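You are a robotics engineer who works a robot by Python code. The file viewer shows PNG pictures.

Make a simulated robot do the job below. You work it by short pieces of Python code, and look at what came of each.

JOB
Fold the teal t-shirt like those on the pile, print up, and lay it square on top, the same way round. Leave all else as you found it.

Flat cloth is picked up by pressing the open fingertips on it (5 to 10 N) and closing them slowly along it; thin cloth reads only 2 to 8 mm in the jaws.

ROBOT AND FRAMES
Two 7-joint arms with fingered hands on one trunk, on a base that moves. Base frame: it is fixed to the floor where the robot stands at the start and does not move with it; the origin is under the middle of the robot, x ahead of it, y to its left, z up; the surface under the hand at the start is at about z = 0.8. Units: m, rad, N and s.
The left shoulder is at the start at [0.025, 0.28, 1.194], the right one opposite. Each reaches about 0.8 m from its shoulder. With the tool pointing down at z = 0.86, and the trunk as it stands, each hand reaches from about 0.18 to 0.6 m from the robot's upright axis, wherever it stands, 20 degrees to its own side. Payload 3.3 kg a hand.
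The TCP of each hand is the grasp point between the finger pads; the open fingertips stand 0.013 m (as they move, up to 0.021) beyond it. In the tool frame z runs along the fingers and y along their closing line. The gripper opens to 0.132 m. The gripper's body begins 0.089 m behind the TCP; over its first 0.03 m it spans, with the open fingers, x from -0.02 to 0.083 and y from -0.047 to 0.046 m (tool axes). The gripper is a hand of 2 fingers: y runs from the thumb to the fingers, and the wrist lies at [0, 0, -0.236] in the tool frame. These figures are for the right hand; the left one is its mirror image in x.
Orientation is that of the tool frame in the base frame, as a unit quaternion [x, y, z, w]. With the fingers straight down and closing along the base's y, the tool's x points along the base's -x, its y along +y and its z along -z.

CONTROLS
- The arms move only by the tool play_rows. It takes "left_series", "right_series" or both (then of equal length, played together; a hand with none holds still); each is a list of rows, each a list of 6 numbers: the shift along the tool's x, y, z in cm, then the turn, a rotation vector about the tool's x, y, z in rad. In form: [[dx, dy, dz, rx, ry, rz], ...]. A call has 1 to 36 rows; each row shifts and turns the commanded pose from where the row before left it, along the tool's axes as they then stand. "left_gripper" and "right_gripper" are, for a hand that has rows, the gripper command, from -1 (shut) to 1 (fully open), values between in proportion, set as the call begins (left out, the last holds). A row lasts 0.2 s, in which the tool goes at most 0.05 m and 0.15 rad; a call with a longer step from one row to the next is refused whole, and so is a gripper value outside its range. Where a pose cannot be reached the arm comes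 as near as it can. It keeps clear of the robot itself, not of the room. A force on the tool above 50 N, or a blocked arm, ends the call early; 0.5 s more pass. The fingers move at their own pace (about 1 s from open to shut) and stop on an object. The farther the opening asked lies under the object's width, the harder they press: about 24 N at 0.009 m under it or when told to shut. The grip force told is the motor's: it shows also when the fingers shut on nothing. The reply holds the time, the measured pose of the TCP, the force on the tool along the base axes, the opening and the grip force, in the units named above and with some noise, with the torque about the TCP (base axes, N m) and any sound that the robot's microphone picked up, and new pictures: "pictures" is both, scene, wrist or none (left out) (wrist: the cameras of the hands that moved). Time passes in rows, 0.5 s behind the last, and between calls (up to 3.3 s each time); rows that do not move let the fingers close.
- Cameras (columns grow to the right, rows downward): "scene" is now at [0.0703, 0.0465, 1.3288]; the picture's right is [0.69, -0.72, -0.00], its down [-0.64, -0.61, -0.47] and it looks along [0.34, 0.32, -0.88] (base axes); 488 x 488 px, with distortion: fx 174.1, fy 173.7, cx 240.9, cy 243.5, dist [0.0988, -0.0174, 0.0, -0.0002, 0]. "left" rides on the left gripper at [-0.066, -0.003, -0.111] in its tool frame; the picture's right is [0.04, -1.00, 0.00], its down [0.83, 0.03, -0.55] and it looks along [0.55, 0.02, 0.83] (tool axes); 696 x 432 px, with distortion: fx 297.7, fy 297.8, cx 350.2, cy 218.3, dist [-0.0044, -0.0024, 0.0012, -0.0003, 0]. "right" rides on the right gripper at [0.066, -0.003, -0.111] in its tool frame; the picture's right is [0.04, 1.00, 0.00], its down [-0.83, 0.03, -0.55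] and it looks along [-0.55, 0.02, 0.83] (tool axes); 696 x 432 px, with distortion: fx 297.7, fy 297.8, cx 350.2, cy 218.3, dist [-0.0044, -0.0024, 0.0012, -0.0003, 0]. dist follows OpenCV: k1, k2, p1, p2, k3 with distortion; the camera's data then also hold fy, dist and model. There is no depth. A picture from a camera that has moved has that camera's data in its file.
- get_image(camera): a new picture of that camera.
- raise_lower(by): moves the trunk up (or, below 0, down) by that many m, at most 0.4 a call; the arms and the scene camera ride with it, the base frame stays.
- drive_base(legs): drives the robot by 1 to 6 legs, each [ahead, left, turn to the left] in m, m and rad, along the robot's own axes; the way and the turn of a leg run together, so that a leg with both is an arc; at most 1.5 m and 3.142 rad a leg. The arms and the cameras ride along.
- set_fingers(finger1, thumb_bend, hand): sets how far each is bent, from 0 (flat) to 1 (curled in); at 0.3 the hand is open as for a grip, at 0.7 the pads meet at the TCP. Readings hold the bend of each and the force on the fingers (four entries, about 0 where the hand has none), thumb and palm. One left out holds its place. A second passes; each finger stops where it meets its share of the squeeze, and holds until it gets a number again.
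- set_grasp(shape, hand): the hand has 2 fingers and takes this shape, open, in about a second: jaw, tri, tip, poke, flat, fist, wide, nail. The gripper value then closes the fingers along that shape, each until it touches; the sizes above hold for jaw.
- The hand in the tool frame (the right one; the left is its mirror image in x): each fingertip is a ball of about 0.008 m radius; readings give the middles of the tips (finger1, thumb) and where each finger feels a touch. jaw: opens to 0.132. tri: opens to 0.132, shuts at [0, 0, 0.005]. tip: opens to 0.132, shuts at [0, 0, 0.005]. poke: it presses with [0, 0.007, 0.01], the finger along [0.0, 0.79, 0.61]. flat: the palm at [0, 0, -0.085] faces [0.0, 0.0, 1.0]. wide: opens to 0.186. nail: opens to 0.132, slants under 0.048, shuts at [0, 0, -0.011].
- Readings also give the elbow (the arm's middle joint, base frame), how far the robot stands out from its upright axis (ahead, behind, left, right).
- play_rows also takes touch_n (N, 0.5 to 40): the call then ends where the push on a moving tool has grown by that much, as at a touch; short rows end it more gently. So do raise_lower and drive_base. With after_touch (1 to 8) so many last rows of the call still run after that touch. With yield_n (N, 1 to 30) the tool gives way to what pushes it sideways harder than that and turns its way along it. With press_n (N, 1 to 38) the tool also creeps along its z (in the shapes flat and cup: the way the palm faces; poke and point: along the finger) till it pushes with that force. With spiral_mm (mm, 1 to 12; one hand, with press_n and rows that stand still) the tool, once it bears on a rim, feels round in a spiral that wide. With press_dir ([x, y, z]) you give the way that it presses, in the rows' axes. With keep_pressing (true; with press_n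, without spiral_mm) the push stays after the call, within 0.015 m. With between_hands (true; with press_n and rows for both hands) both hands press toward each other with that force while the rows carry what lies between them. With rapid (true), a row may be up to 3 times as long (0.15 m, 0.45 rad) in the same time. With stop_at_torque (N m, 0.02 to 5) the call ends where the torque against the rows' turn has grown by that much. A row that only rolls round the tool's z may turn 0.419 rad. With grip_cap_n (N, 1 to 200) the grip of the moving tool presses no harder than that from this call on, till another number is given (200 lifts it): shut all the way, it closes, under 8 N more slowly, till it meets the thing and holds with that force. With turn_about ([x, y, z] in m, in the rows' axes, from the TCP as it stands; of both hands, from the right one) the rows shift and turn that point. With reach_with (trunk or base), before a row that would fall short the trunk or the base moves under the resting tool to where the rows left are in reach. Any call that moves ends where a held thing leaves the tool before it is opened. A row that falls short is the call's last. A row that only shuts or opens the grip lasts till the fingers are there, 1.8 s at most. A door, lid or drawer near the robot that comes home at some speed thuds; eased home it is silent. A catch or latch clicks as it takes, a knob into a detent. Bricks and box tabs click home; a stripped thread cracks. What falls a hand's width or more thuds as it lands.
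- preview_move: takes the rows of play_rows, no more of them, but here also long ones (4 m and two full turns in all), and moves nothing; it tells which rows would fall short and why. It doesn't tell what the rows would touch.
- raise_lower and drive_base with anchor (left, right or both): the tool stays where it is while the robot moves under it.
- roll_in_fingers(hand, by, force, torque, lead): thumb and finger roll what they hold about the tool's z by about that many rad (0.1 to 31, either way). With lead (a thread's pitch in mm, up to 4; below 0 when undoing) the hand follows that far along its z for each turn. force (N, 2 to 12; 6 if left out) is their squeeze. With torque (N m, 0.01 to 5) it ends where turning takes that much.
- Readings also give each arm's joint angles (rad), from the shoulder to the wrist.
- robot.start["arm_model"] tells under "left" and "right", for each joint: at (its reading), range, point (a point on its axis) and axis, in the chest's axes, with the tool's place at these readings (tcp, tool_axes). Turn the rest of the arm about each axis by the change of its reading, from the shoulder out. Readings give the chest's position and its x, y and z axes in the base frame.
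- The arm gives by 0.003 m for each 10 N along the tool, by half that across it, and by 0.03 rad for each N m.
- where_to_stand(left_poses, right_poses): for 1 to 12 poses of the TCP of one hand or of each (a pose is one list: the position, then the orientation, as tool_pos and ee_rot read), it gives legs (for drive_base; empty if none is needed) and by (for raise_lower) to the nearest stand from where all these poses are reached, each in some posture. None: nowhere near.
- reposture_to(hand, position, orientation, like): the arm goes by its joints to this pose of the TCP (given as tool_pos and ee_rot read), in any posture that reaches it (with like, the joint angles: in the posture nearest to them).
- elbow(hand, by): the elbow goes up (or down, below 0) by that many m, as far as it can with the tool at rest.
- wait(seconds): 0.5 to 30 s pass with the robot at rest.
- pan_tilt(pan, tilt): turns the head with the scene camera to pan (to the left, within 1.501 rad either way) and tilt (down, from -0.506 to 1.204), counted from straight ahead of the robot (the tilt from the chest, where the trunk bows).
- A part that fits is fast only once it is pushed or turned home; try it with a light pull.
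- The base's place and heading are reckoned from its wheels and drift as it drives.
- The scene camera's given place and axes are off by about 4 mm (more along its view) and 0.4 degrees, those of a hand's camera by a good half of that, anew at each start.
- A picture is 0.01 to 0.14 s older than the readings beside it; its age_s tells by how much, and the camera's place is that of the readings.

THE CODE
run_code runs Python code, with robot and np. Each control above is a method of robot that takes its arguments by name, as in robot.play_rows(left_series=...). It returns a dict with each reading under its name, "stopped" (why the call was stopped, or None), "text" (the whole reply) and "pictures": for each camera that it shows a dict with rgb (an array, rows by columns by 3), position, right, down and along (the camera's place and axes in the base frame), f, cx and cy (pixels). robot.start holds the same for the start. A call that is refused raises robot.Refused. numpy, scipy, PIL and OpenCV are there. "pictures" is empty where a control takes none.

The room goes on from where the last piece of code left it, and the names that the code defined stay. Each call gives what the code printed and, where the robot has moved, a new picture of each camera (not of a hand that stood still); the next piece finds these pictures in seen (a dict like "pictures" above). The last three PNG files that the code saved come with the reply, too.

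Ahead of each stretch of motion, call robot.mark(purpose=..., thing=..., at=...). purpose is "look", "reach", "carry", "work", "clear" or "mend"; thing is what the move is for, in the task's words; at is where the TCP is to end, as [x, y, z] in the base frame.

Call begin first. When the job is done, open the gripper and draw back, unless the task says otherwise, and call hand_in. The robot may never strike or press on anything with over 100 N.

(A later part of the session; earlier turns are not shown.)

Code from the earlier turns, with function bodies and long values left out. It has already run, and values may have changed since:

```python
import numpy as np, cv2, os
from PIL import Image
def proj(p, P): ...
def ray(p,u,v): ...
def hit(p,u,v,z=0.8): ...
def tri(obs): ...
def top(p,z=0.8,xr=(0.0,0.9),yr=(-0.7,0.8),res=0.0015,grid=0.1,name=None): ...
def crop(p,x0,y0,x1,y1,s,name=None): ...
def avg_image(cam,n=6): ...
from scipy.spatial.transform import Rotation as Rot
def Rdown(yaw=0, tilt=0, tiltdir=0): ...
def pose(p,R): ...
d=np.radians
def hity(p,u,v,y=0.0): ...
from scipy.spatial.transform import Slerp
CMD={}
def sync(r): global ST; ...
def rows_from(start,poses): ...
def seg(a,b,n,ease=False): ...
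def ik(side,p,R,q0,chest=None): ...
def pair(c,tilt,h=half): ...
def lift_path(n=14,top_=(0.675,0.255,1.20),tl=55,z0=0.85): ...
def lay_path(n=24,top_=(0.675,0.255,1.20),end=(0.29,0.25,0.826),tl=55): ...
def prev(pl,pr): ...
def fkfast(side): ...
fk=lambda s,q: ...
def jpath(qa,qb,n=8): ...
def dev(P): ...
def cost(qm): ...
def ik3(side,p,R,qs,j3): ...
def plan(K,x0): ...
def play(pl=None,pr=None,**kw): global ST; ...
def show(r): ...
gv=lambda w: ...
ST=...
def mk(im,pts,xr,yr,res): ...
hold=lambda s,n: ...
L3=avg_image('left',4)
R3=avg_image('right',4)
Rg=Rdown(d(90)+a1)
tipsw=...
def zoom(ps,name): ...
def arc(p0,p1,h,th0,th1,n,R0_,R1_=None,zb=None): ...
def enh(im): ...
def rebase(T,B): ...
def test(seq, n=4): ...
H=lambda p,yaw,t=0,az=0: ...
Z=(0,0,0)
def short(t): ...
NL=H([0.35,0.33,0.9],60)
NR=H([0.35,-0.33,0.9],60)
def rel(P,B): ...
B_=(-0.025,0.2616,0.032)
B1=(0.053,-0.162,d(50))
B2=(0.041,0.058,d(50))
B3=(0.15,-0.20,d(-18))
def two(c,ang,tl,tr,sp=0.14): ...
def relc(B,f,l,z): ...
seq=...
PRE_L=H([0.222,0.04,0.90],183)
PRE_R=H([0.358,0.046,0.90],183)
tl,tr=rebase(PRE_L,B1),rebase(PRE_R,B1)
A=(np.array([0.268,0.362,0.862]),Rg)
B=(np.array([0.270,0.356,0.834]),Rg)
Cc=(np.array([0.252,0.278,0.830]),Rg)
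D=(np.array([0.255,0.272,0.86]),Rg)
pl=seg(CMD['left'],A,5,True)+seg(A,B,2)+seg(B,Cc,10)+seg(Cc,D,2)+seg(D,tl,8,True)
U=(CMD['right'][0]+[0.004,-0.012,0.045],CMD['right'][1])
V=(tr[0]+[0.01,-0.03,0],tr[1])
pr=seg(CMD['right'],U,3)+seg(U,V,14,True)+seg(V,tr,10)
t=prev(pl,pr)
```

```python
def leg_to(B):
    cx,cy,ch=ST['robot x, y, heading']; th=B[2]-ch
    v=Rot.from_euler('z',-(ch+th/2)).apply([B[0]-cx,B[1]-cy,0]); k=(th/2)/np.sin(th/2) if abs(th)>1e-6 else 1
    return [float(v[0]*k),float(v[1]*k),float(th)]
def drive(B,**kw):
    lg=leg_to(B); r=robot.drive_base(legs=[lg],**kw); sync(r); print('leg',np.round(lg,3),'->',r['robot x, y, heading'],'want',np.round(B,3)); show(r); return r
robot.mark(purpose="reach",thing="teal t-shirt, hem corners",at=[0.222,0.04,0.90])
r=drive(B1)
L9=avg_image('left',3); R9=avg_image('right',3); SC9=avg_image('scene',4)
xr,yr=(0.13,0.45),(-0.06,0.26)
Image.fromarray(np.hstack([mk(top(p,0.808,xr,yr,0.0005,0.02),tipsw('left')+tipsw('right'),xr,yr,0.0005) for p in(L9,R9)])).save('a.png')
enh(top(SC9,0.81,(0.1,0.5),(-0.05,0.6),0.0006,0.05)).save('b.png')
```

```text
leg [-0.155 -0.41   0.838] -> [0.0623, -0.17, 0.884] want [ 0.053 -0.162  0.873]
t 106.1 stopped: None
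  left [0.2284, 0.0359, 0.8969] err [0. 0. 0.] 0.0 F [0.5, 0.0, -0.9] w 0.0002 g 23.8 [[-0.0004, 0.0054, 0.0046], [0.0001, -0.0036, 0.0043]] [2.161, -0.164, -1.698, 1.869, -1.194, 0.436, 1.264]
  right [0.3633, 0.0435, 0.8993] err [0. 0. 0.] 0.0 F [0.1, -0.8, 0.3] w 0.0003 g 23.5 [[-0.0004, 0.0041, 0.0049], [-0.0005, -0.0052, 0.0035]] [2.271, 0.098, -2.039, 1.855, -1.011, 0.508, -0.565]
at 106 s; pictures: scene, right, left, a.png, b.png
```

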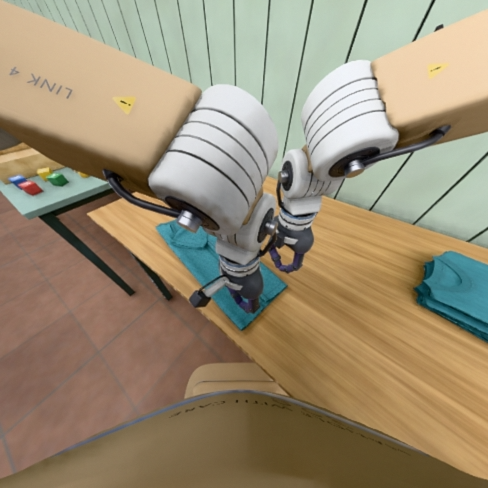

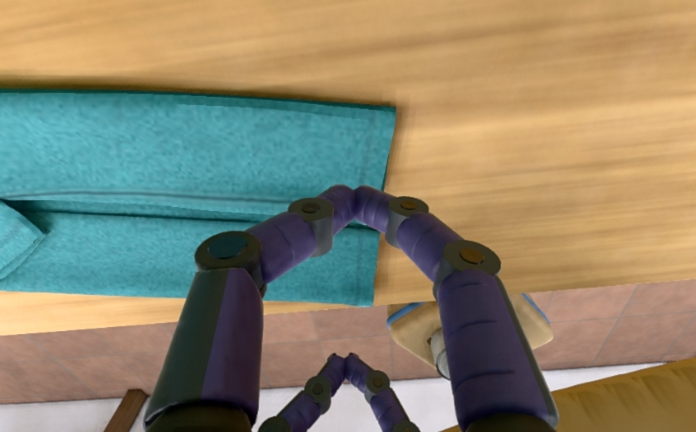

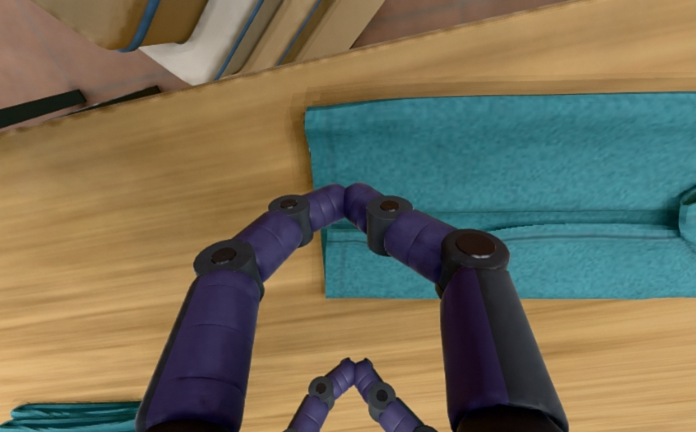

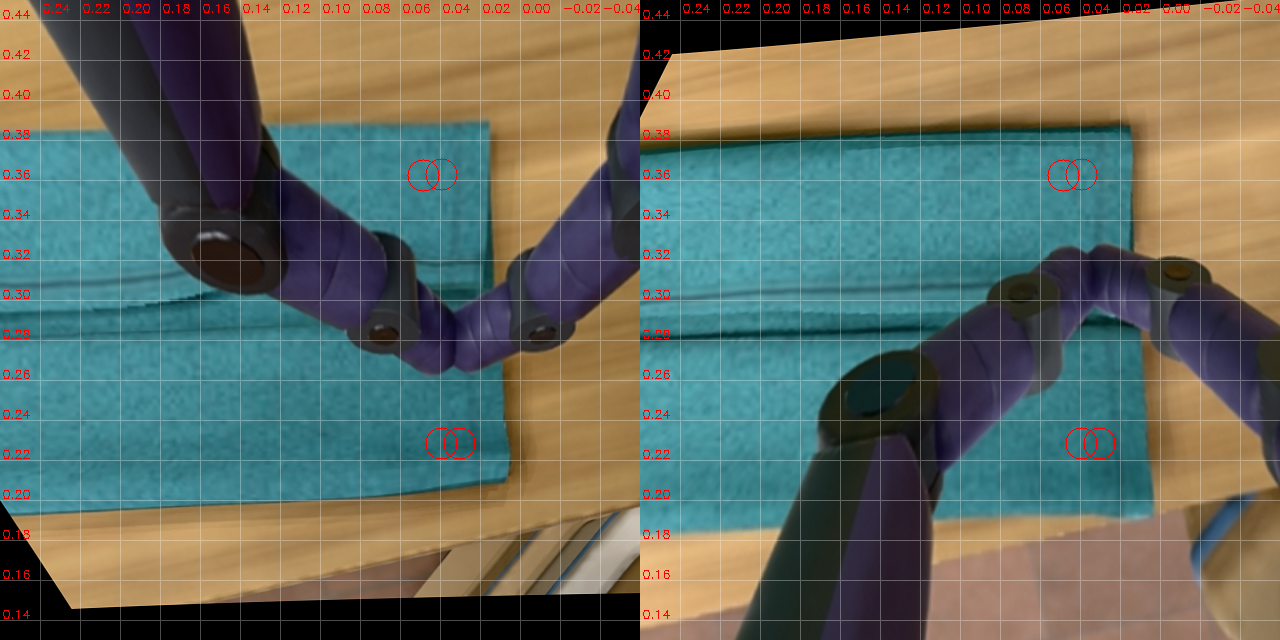

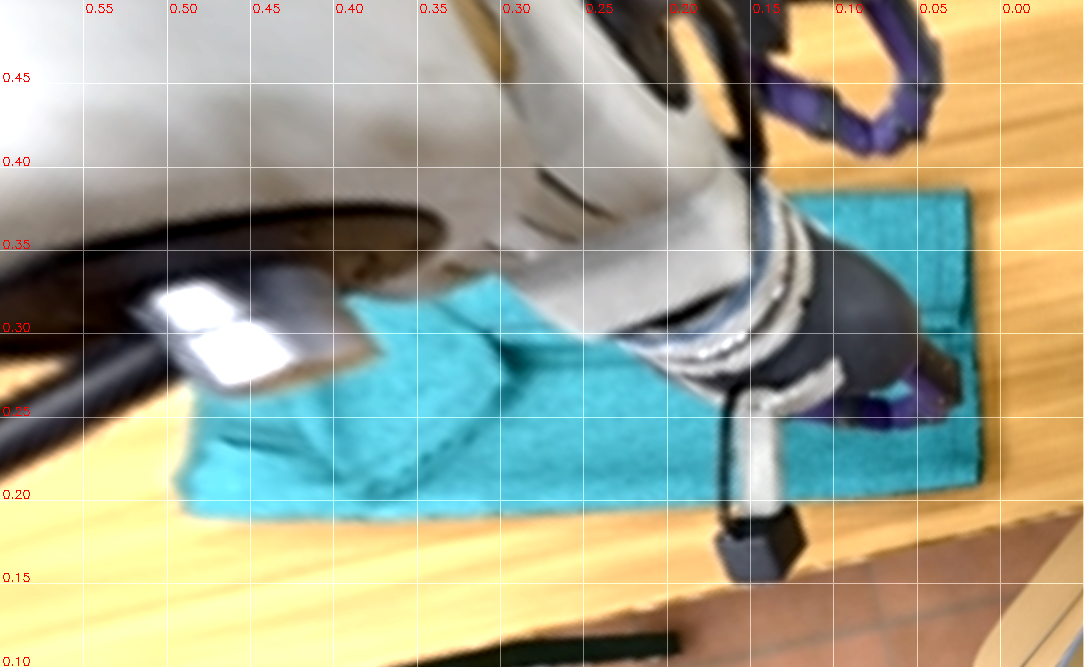

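```python
tl=H([0.229,0.030,0.826],183,3,93); tr=H([0.362,0.037,0.826],183,3,93)
pl,pr=seg(CMD['left'],tl,6,True),seg(CMD['right'],tr,6,True)
t=prev(pl,pr); print(t); assert 'every row' in t
r=play(pl,pr,left_gripper=gv(0.034),right_gripper=gv(0.034))
r=play(hold('left',7),hold('right',7),press_n=7,pictures='wrist'); p0=r['pictures']
robot.mark(purpose="work",thing="teal t-shirt, pinch hem corners",at=[0.229,0.030,0.817])
r=play(hold('left',8),hold('right',8),press_n=7,left_gripper=-1,right_gripper=-1,grip_cap_n=7.5)
r=play(hold('left',4),hold('right',4),press_n=6,left_gripper=-1,right_gripper=-1,grip_cap_n=200,pictures='wrist')
zoom([p0,r['pictures']],'a.png')
```

```text
every row is in reach
left fingertips at the last pose, as now bent (base frame): [[0.23, 0.026, 0.821], [0.229, 0.035, 0.823]]
right fingertips at the last pose, as now bent (base frame): [[0.363, 0.033, 0.82], [0.362, 0.043, 0.822]]
t 108.1 stopped: None
  left [0.2311, 0.0301, 0.8241] err [ 0.0021  0.0001 -0.0019] 0.002 F [-0.7, 0.2, -0.3] w 0.0341 g 0.0 [[-0.0005, 0.0248, 0.0052], [-0.0006, -0.0261, 0.0038]] [1.908, -0.274, -1.733, 1.822, -1.323, 0.185, 1.264]
  right [0.3659, 0.0384, 0.8275] err [0.0039 0.0014 0.0015] 0.004 F [0.1, 0.3, -0.1] w 0.0341 g 0.0 [[-0.0006, 0.0249, 0.0038], [-0.0004, -0.0261, 0.0052]] [2.105, 0.112, -2.108, 1.946, -0.937, 0.23, -0.515]
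["left joints allow a turn about the tool's z of: [0.0, -1.745]", "right joints allow a turn about the tool's z of: [3.665, -2.618]"]
t 110.0 stopped: None
  left [0.2301, 0.0306, 0.8146] err [0. 0. 0.] 0.0 F [-0.9, -1.4, 7.6] w 0.0341 g 0.2 [[-0.0005, 0.0248, 0.0052], [0.0002, -0.0252, 0.0053]] [1.885, -0.274, -1.756, 1.817, -1.311, 0.161, 1.255]
  right [0.3651, 0.039, 0.8155] err [0. 0. 0.] 0.0 F [0.6, -0.2, 5.6] w 0.0347 g 0.0 [[-0.0006, 0.0249, 0.0038], [-0.0004, -0.0261, 0.0052]] [2.075, 0.103, -2.124, 1.932, -0.93, 0.202, -0.524]
["left joints allow a turn about the tool's z of: [0.0, -1.745]", "right joints allow a turn about the tool's z of: [3.665, -2.618]"]
t 112.1 stopped: None
  left [0.2305, 0.029, 0.8179] err [0. 0. 0.] 0.0 F [-0.4, -1.6, 7.6] w 0.0023 g 7.4 [[0.0, 0.0073, 0.0056], [-0.0004, -0.0164, 0.0052]] [1.888, -0.279, -1.752, 1.815, -1.312, 0.162, 1.258]
  right [0.3648, 0.0384, 0.8168] err [0. 0. 0.] 0.0 F [0.0, 0.2, 5.0] w 0.0053 g 7.2 [[0.0005, 0.0067, 0.0048], [0.0006, -0.0149, 0.0049]] [2.075, 0.105, -2.122, 1.934, -0.929, 0.201, -0.524]
["left joints allow a turn about the tool's z of: [0.0, -1.745]", "right joints allow a turn about the tool's z of: [3.665, -2.618]"]
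t 113.2 stopped: None
  left [0.231, 0.0313, 0.8149] err [0. 0. 0.] 0.0 F [0.4, 0.5, 6.1] w 0.0032 g 23.8 [[-0.0003, 0.005, 0.0052], [0.0007, -0.0126, 0.0037]] [1.887, -0.278, -1.754, 1.817, -1.312, 0.161, 1.26]
  right [0.3648, 0.0388, 0.8167] err [0. 0. 0.] 0.0 F [-1.3, 2.0, 6.4] w 0.0047 g 24.0 [[0.0, 0.0046, 0.0046], [0.0003, -0.0137, 0.0041]] [2.075, 0.105, -2.122, 1.936, -0.929, 0.199, -0.522]
["left joints allow a turn about the tool's z of: [0.0, -1.745]", "right joints allow a turn about the tool's z of: [3.665, -2.618]"]
at 113 s; pictures: scene, right, left, a.png
```

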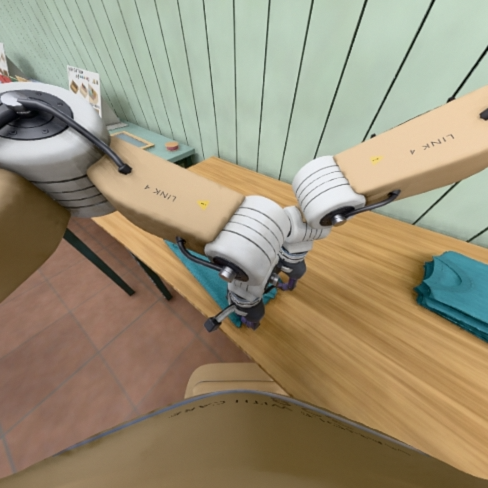

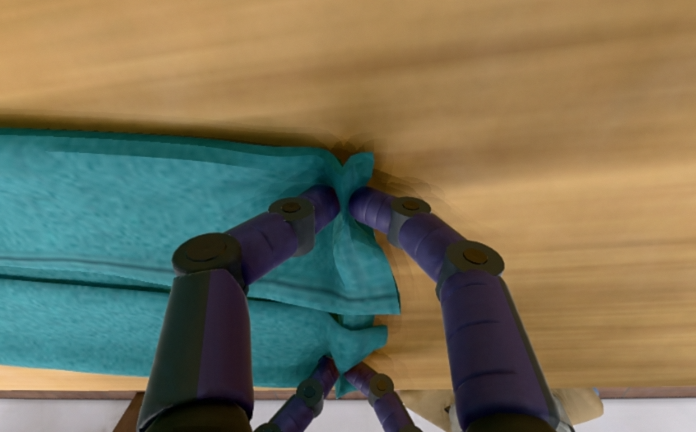

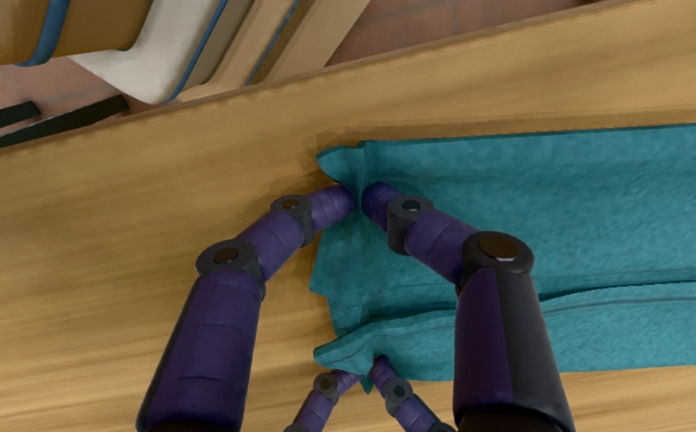

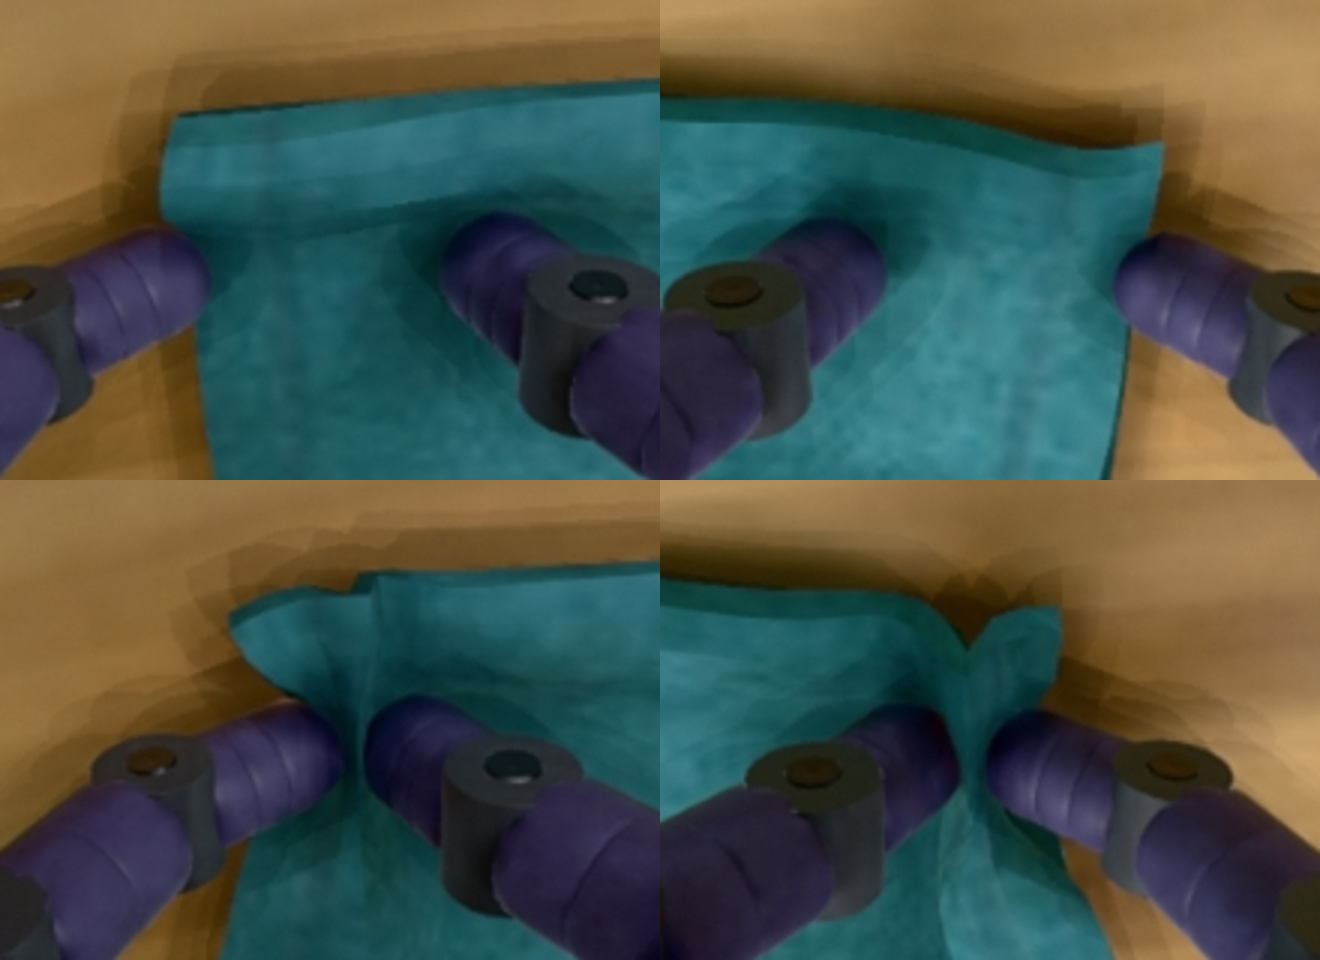

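```python
robot.mark(purpose="work",thing="teal t-shirt, fold hem up to the collar",at=[0.206,0.45,0.845])
tl=H([0.226,0.110,0.958],183,3,93); tr=H([0.362,0.117,0.958],183,10,93)
def curve(a,b,n,lead=0.0):
    out=[]; sl=Slerp([0,1],Rot.concatenate([a[1],b[1]]))
    for i in range(1,n+1):
        t=i/n; e=0.5*t+0.5*(3*t*t-2*t**3); eh=e-lead*np.sin(np.pi*e); ez=e+lead*np.sin(np.pi*e)
        p=a[0]+(b[0]-a[0])*np.array([eh,eh,ez]); out.append((p,sl(e)))
    return out
pl,pr=curve(CMD['left'],tl,12,0.12),curve(CMD['right'],tr,12,0.12)
t=prev(pl,pr); print(t); assert 'every row' in t
r=play(pl,pr,pictures='both')
```

```text
every row is in reach
left fingertips at the last pose, as now bent (base frame): [[0.226, 0.104, 0.952], [0.225, 0.122, 0.954]]
right fingertips at the last pose, as now bent (base frame): [[0.362, 0.113, 0.95], [0.361, 0.132, 0.953]]
t 116.1 stopped: None
  left [0.2259, 0.1097, 0.958] err [-0.0001 -0.0003  0.    ] 0.003 F [0.9, -0.2, 1.0] w 0.0027 g 23.4 [[-0.0003, 0.005, 0.0052], [0.0007, -0.0126, 0.0037]] [2.37, -0.035, -1.812, 1.81, -1.171, 0.63, 1.04]
  right [0.3625, 0.1182, 0.9546] err [ 0.0005  0.0012 -0.0034] 0.006 F [-0.2, 1.1, -0.9] w 0.0044 g 24.3 [[0.0, 0.0046, 0.0046], [0.0003, -0.0137, 0.0041]] [2.321, 0.044, -1.993, 1.628, -1.012, 0.539, -0.654]
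["left joints allow a turn about the tool's z of: [4.363, -1.92]", "right joints allow a turn about the tool's z of: [3.84, -2.618]"]
at 116 s; pictures: scene, right, left
```

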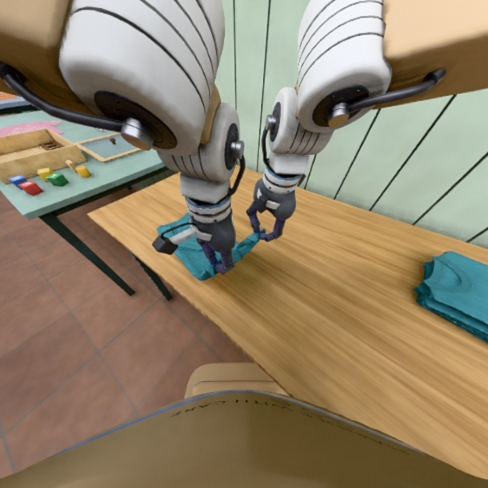

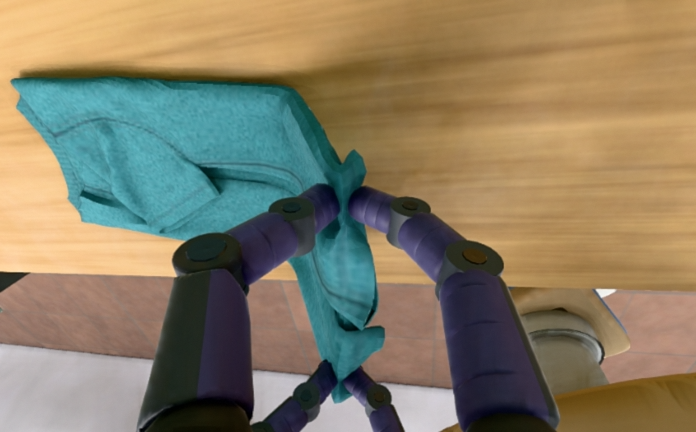

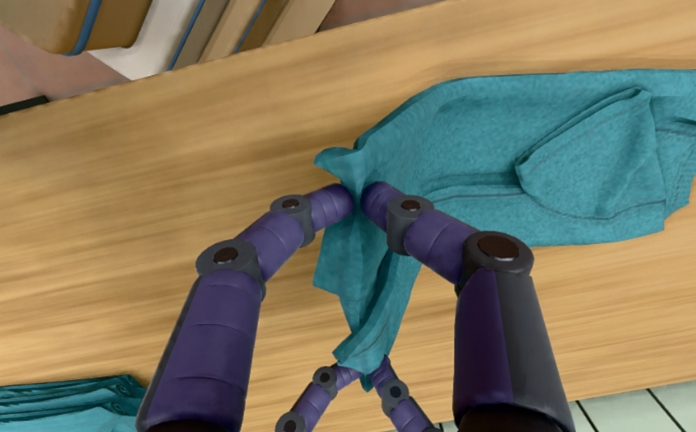

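```python
P=r['pictures']
print('far collar pt',hit(P['right'],16,107,0.806).round(3),'far shoulder',hit(P['right'],12,82,0.808).round(3),'near collar pt',hit(P['right'],68,197,0.806).round(3),'near sh',hit(P['right'],82,221,0.808).round(3))
xr,yr=(0.13,0.45),(0.05,0.6)
Image.fromarray(np.vstack([top(P[s],0.809,xr,yr,0.0006,0.05) for s in('left','right')])).save('a.png')
```

```text
far collar pt [0.321 0.497 0.806] far shoulder [0.348 0.483 0.808] near collar pt [0.214 0.487 0.806] near sh [0.18  0.481 0.808]
at 116 s; pictures: a.png
```

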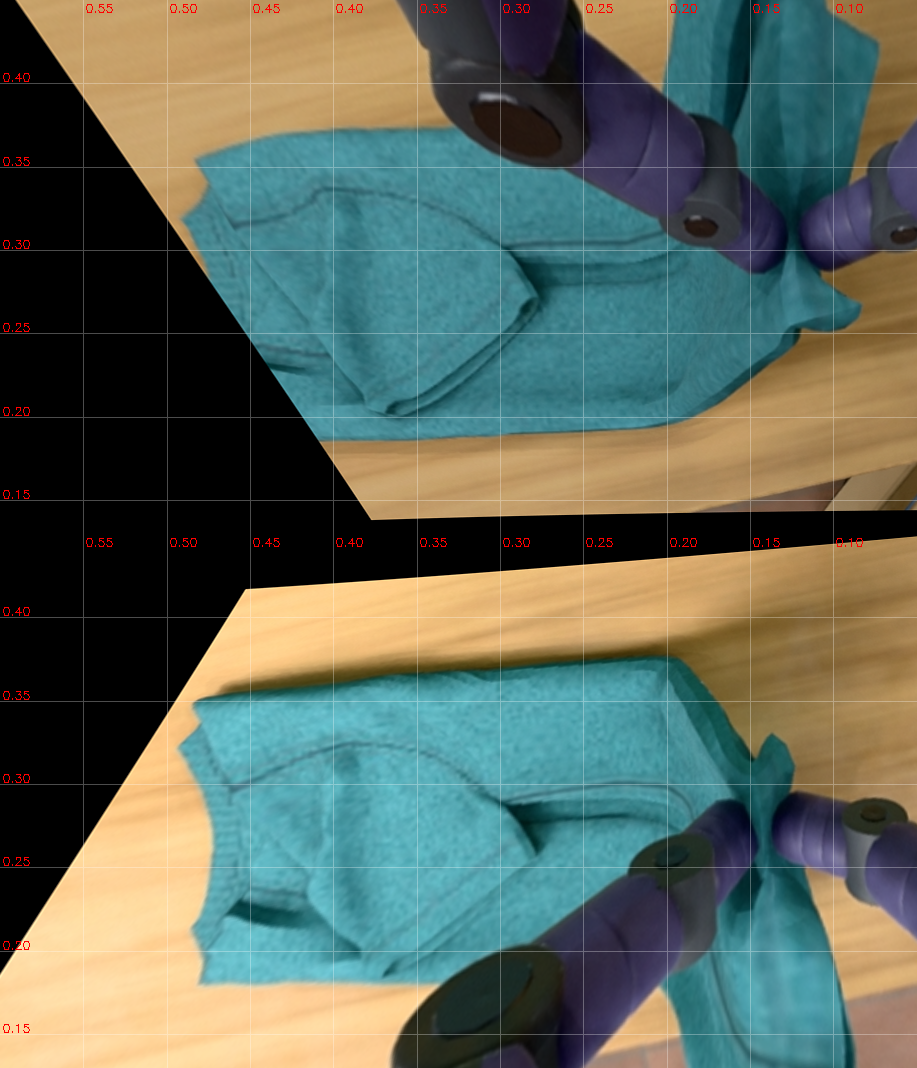

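```python
cx,cy,ch=ST['robot x, y, heading']
r=drive((cx-0.010,cy+0.185,ch))
tl=H([0.207,0.428,0.850],183,0,93); tr=H([0.343,0.435,0.850],183,24,93)
pl,pr=curve(CMD['left'],tl,14,0.03),curve(CMD['right'],tr,14,0.03)
t=prev(pl,pr); print(t)
if 'every row' in t:
    r=play(pl,pr,pictures='both'); P=r['pictures']
    xr,yr=(0.13,0.45),(0.15,0.6)
    Image.fromarray(np.vstack([top(P[s],0.812,xr,yr,0.0006,0.05) for s in('left','right')])).save('a.png')
    enh(top(P['scene'],0.815,(0.1,0.5),(0.1,0.6),0.0006,0.05)).save('b.png')
```

```text
leg [0.137 0.125 0.   ] -> [0.0564, 0.023, 0.882] want [0.052 0.015 0.884]
t 118.2 stopped: None
  left [0.2175, 0.2969, 0.958] err [0. 0. 0.] 0.0 F [-0.4, 0.0, 0.3] w 0.0027 g 23.9 [[-0.0003, 0.005, 0.0052], [0.0007, -0.0126, 0.0037]] [2.368, -0.033, -1.813, 1.806, -1.171, 0.634, 1.035]
  right [0.3533, 0.305, 0.9549] err [0. 0. 0.] 0.0 F [0.0, 0.1, -0.2] w 0.0044 g 24.1 [[0.0, 0.0046, 0.0046], [0.0003, -0.0137, 0.0041]] [2.321, 0.044, -1.995, 1.628, -1.012, 0.539, -0.654]
every row is in reach
left fingertips at the last pose, as now bent (base frame): [[0.208, 0.423, 0.846], [0.207, 0.441, 0.847]]
right fingertips at the last pose, as now bent (base frame): [[0.344, 0.433, 0.843], [0.343, 0.45, 0.851]]
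t 122.1 stopped: None
  left [0.2062, 0.4283, 0.8505] err [-0.0008  0.0003  0.0005] 0.007 F [0.7, 0.5, -0.3] w 0.0027 g 23.7 [[-0.0003, 0.005, 0.0052], [0.0007, -0.0126, 0.0037]] [2.094, 0.164, -2.126, 1.665, -1.058, 0.408, 0.653]
  right [0.3438, 0.4363, 0.8466] err [ 0.0008  0.0013 -0.0034] 0.005 F [-0.4, 0.2, -0.2] w 0.0044 g 23.9 [[-0.0001, 0.0042, 0.0039], [0.0003, -0.0137, 0.0041]] [1.963, -0.168, -2.124, 1.25, -0.761, 0.202, -0.754]
["left joints allow a turn about the tool's z of: [3.84, -2.443]", "right joints allow a turn about the tool's z of: [4.363, -1.222]"]
at 122 s; pictures: scene, right, left, a.png, b.png
```

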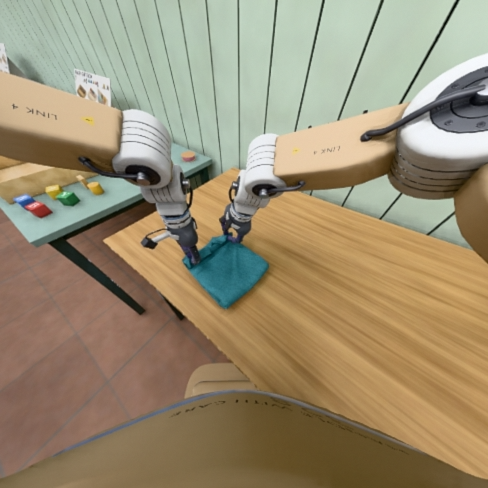

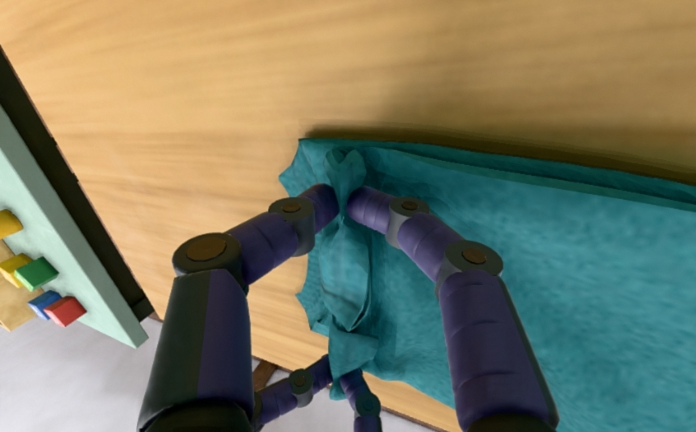

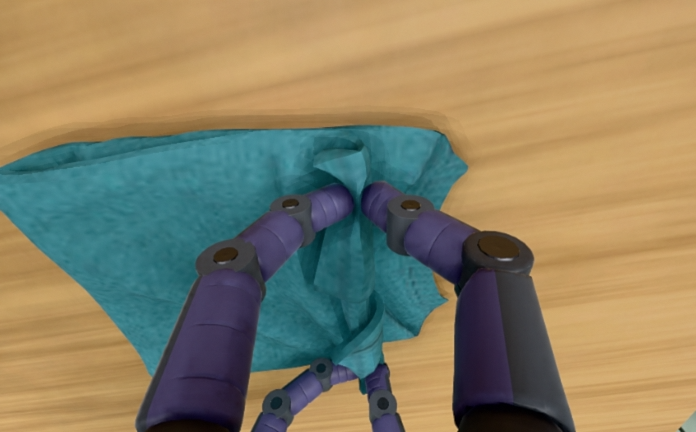

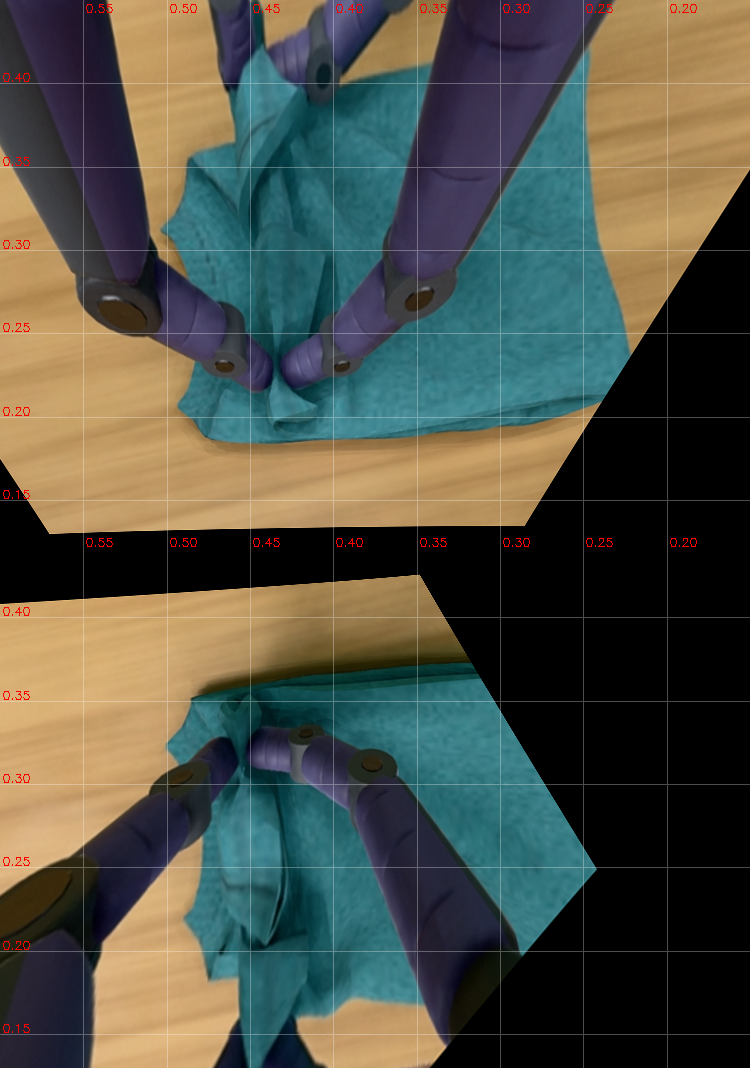

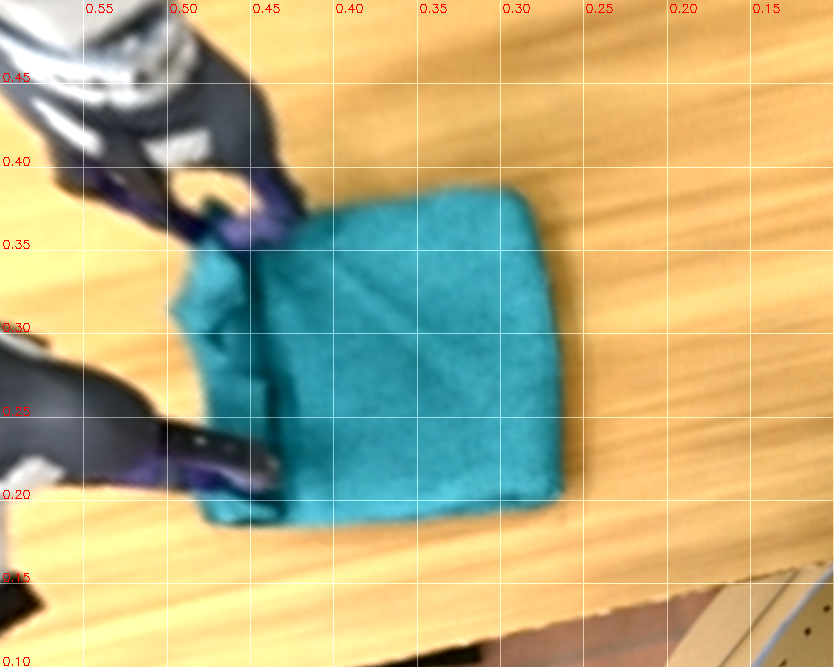

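```python
tl=H([0.207,0.433,0.837],183,0,93); tr=H([0.343,0.437,0.840],183,24,93)
def by_tip(p,R,tip=(0,0.020,0.005)): return (np.array(p)-R.apply(tip),R)
RL=Rdown(d(183)); RRa=Rdown(d(183),d(25),d(93)); RRb=Rdown(d(183),d(38),d(80))
aL=by_tip([0.208,0.412,0.833],RL); bL=by_tip([0.205,0.478,0.831],RL); cL=by_tip([0.205,0.478,0.875],RL)
aR=by_tip([0.344,0.418,0.834],RRa); bR=by_tip([0.340,0.482,0.832],RRb); cR=by_tip([0.340,0.478,0.875],RRb)
pl1,pr1=seg(CMD['left'],tl,3),seg(CMD['right'],tr,3)
pl2=seg(tl,aL,2)+seg(aL,bL,8)+seg(bL,cL,3); pr2=seg(tr,aR,2)+seg(aR,bR,8)+seg(bR,cR,3)
t=prev(pl1+pl2,pr1+pr2); print(t)
if 'every row' in t:
    r=play(pl1,pr1)
    robot.mark(purpose="clear",thing="teal t-shirt, hem",at=[0.205,0.498,0.88])
    r=play(pl2,pr2,left_gripper=gv(0.024),right_gripper=gv(0.024),pictures='both')
    LA=avg_image('left',3); RA=avg_image('right',3); SA=avg_image('scene',5)
    enh(top(SA,0.82,(0.12,0.45),(0.2,0.56),0.0004,0.05)).save('b.png')
```

```text
every row is in reach
left fingertips at the last pose, as now bent (base frame): [[0.205, 0.493, 0.876], [0.204, 0.511, 0.877]]
right fingertips at the last pose, as now bent (base frame): [[0.339, 0.491, 0.884], [0.338, 0.505, 0.895]]
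t 123.3 stopped: None
  left [0.2076, 0.4335, 0.8371] err [0.0006 0.0005 0.0001] 0.007 F [-0.3, 0.1, 0.1] w 0.0027 g 24.3 [[-0.0003, 0.005, 0.0052], [0.0007, -0.0126, 0.0037]] [2.075, 0.154, -2.169, 1.649, -1.014, 0.394, 0.648]
  right [0.3446, 0.4383, 0.8383] err [ 0.0016  0.0013 -0.0017] 0.005 F [-0.6, -0.1, 0.3] w 0.0044 g 23.9 [[-0.0001, 0.0042, 0.0039], [0.0003, -0.0137, 0.0041]] [1.937, -0.178, -2.136, 1.227, -0.75, 0.194, -0.763]
["left joints allow a turn about the tool's z of: [3.84, -2.443]", "right joints allow a turn about the tool's z of: [4.538, -1.222]"]
t 126.8 stopped: None
  left [0.2028, 0.4973, 0.8809] err [-0.0012 -0.0007  0.0009] 0.007 F [0.1, 0.2, 0.3] w 0.0244 g 0.0 [[0.0001, 0.02, 0.0051], [0.0002, -0.0211, 0.005]] [2.126, 0.202, -2.194, 1.435, -1.124, 0.545, 0.375]
  right [0.3371, 0.4916, 0.8896] err [-0.0006  0.0007 -0.0013] 0.005 F [0.1, -0.5, -0.4] w 0.0231 g 0.0 [[0.0001, 0.0201, 0.0059], [-0.0003, -0.021, 0.0047]] [1.909, -0.216, -1.953, 1.183, -0.864, -0.122, -0.84]
["left joints allow a turn about the tool's z of: [3.491, -2.793]", "right joints allow a turn about the tool's z of: [4.887, -0.873]"]
at 127 s; pictures: scene, right, left, b.png
```

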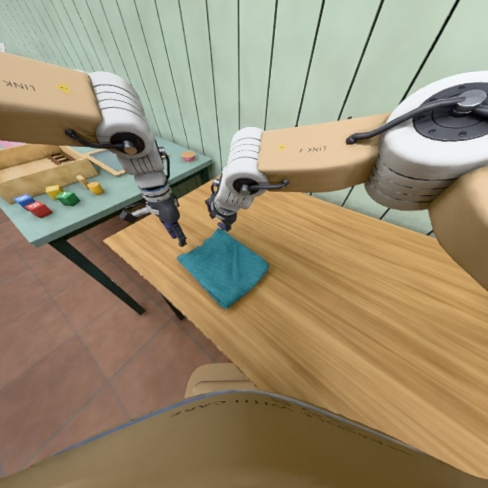

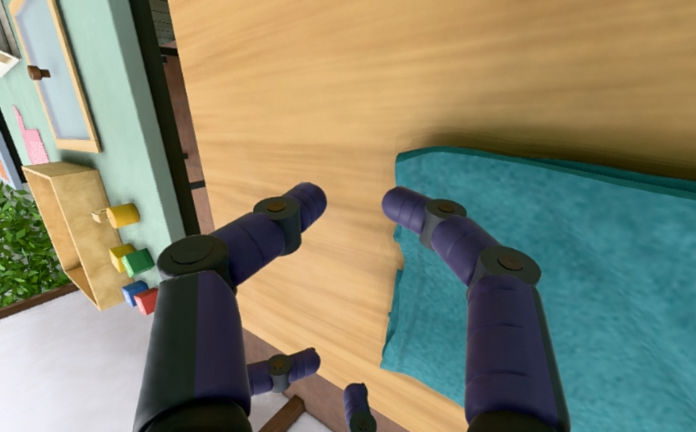

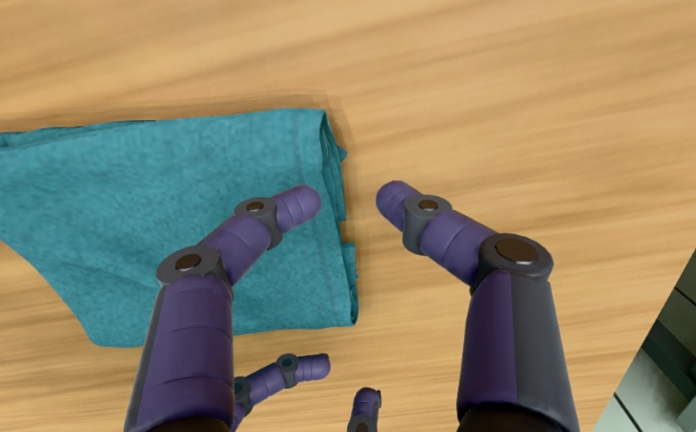

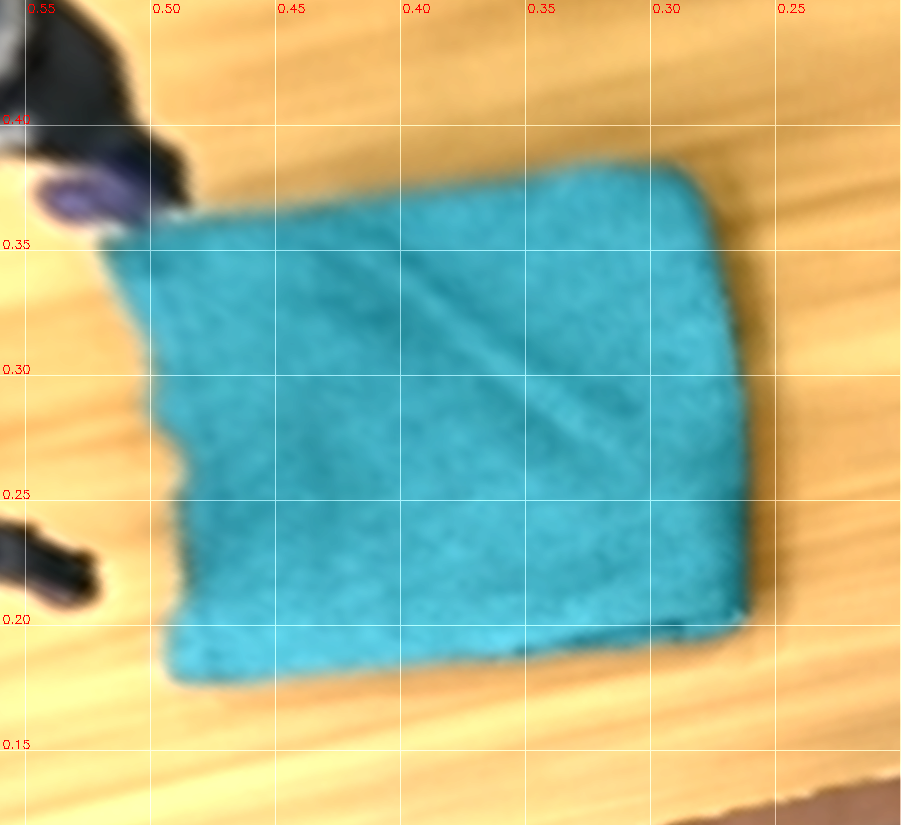

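```python
print('hem near',tri([(LA,325,110),(RA,382,366)]))
print('hem far',tri([(LA,356,322),(RA,398,153)]))
robot.mark(purpose="reach",thing="folded teal t-shirt, corners of the fold",at=[0.222,0.275,0.885])
tl=H([0.222,0.275,0.89],185); tr=H([0.357,0.288,0.89],185)
pl,pr=seg(CMD['left'],tl,10,True),seg(CMD['right'],tr,10,True)
t=prev(pl,pr); print(t); assert 'every row' in t
r=play(pl,pr,left_gripper=gv(0.046),right_gripper=gv(0.046))
LB=avg_image('left',3); RB=avg_image('right',3)
xr,yr=(0.15,0.43),(0.2,0.52)
Image.fromarray(np.hstack([mk(top(p,0.822,xr,yr,0.0005,0.02),tipsw('left')+tipsw('right'),xr,yr,0.0005) for p in(LB,RB)])).save('a.png')
enh(crop(LB,250,60,696,400,2)).save('b.png'); enh(crop(RB,0,60,446,400,2)).save('c.png')
```

```text
hem near (array([0.17525008, 0.48109651, 0.8245141 ]), [array([-2. , -0.5]), array([-1.1, -1. ])])
hem far (array([0.34955328, 0.50324836, 0.83005248]), [array([-0.4, -0.2]), array([-0.5, -0.3])])
every row is in reach
left fingertips at the last pose, as now bent (base frame): [[0.225, 0.255, 0.886], [0.221, 0.296, 0.886]]
right fingertips at the last pose, as now bent (base frame): [[0.36, 0.269, 0.883], [0.356, 0.309, 0.884]]
t 129.8 stopped: None
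  left [0.2201, 0.2756, 0.8905] err [-0.0019  0.0006  0.0005] 0.008 F [0.3, 0.4, 0.2] w 0.0464 g 0.1 [[0.0007, 0.0306, 0.0047], [0.0003, -0.0322, 0.0049]] [2.15, -0.056, -1.791, 1.871, -1.169, 0.415, 1.159]
  right [0.3574, 0.2887, 0.8893] err [ 0.0004  0.0007 -0.0007] 0.004 F [0.8, 0.2, -0.2] w 0.0451 g 0.1 [[0.0003, 0.0309, 0.0061], [0.0002, -0.0308, 0.0046]] [2.091, -0.033, -1.941, 1.484, -1.23, 0.49, -0.829]
["left joints allow a turn about the tool's z of: [4.363, -1.92]", "right joints allow a turn about the tool's z of: [3.84, -2.618]"]
at 130 s; pictures: scene, right, left, a.png, b.png, c.png
```

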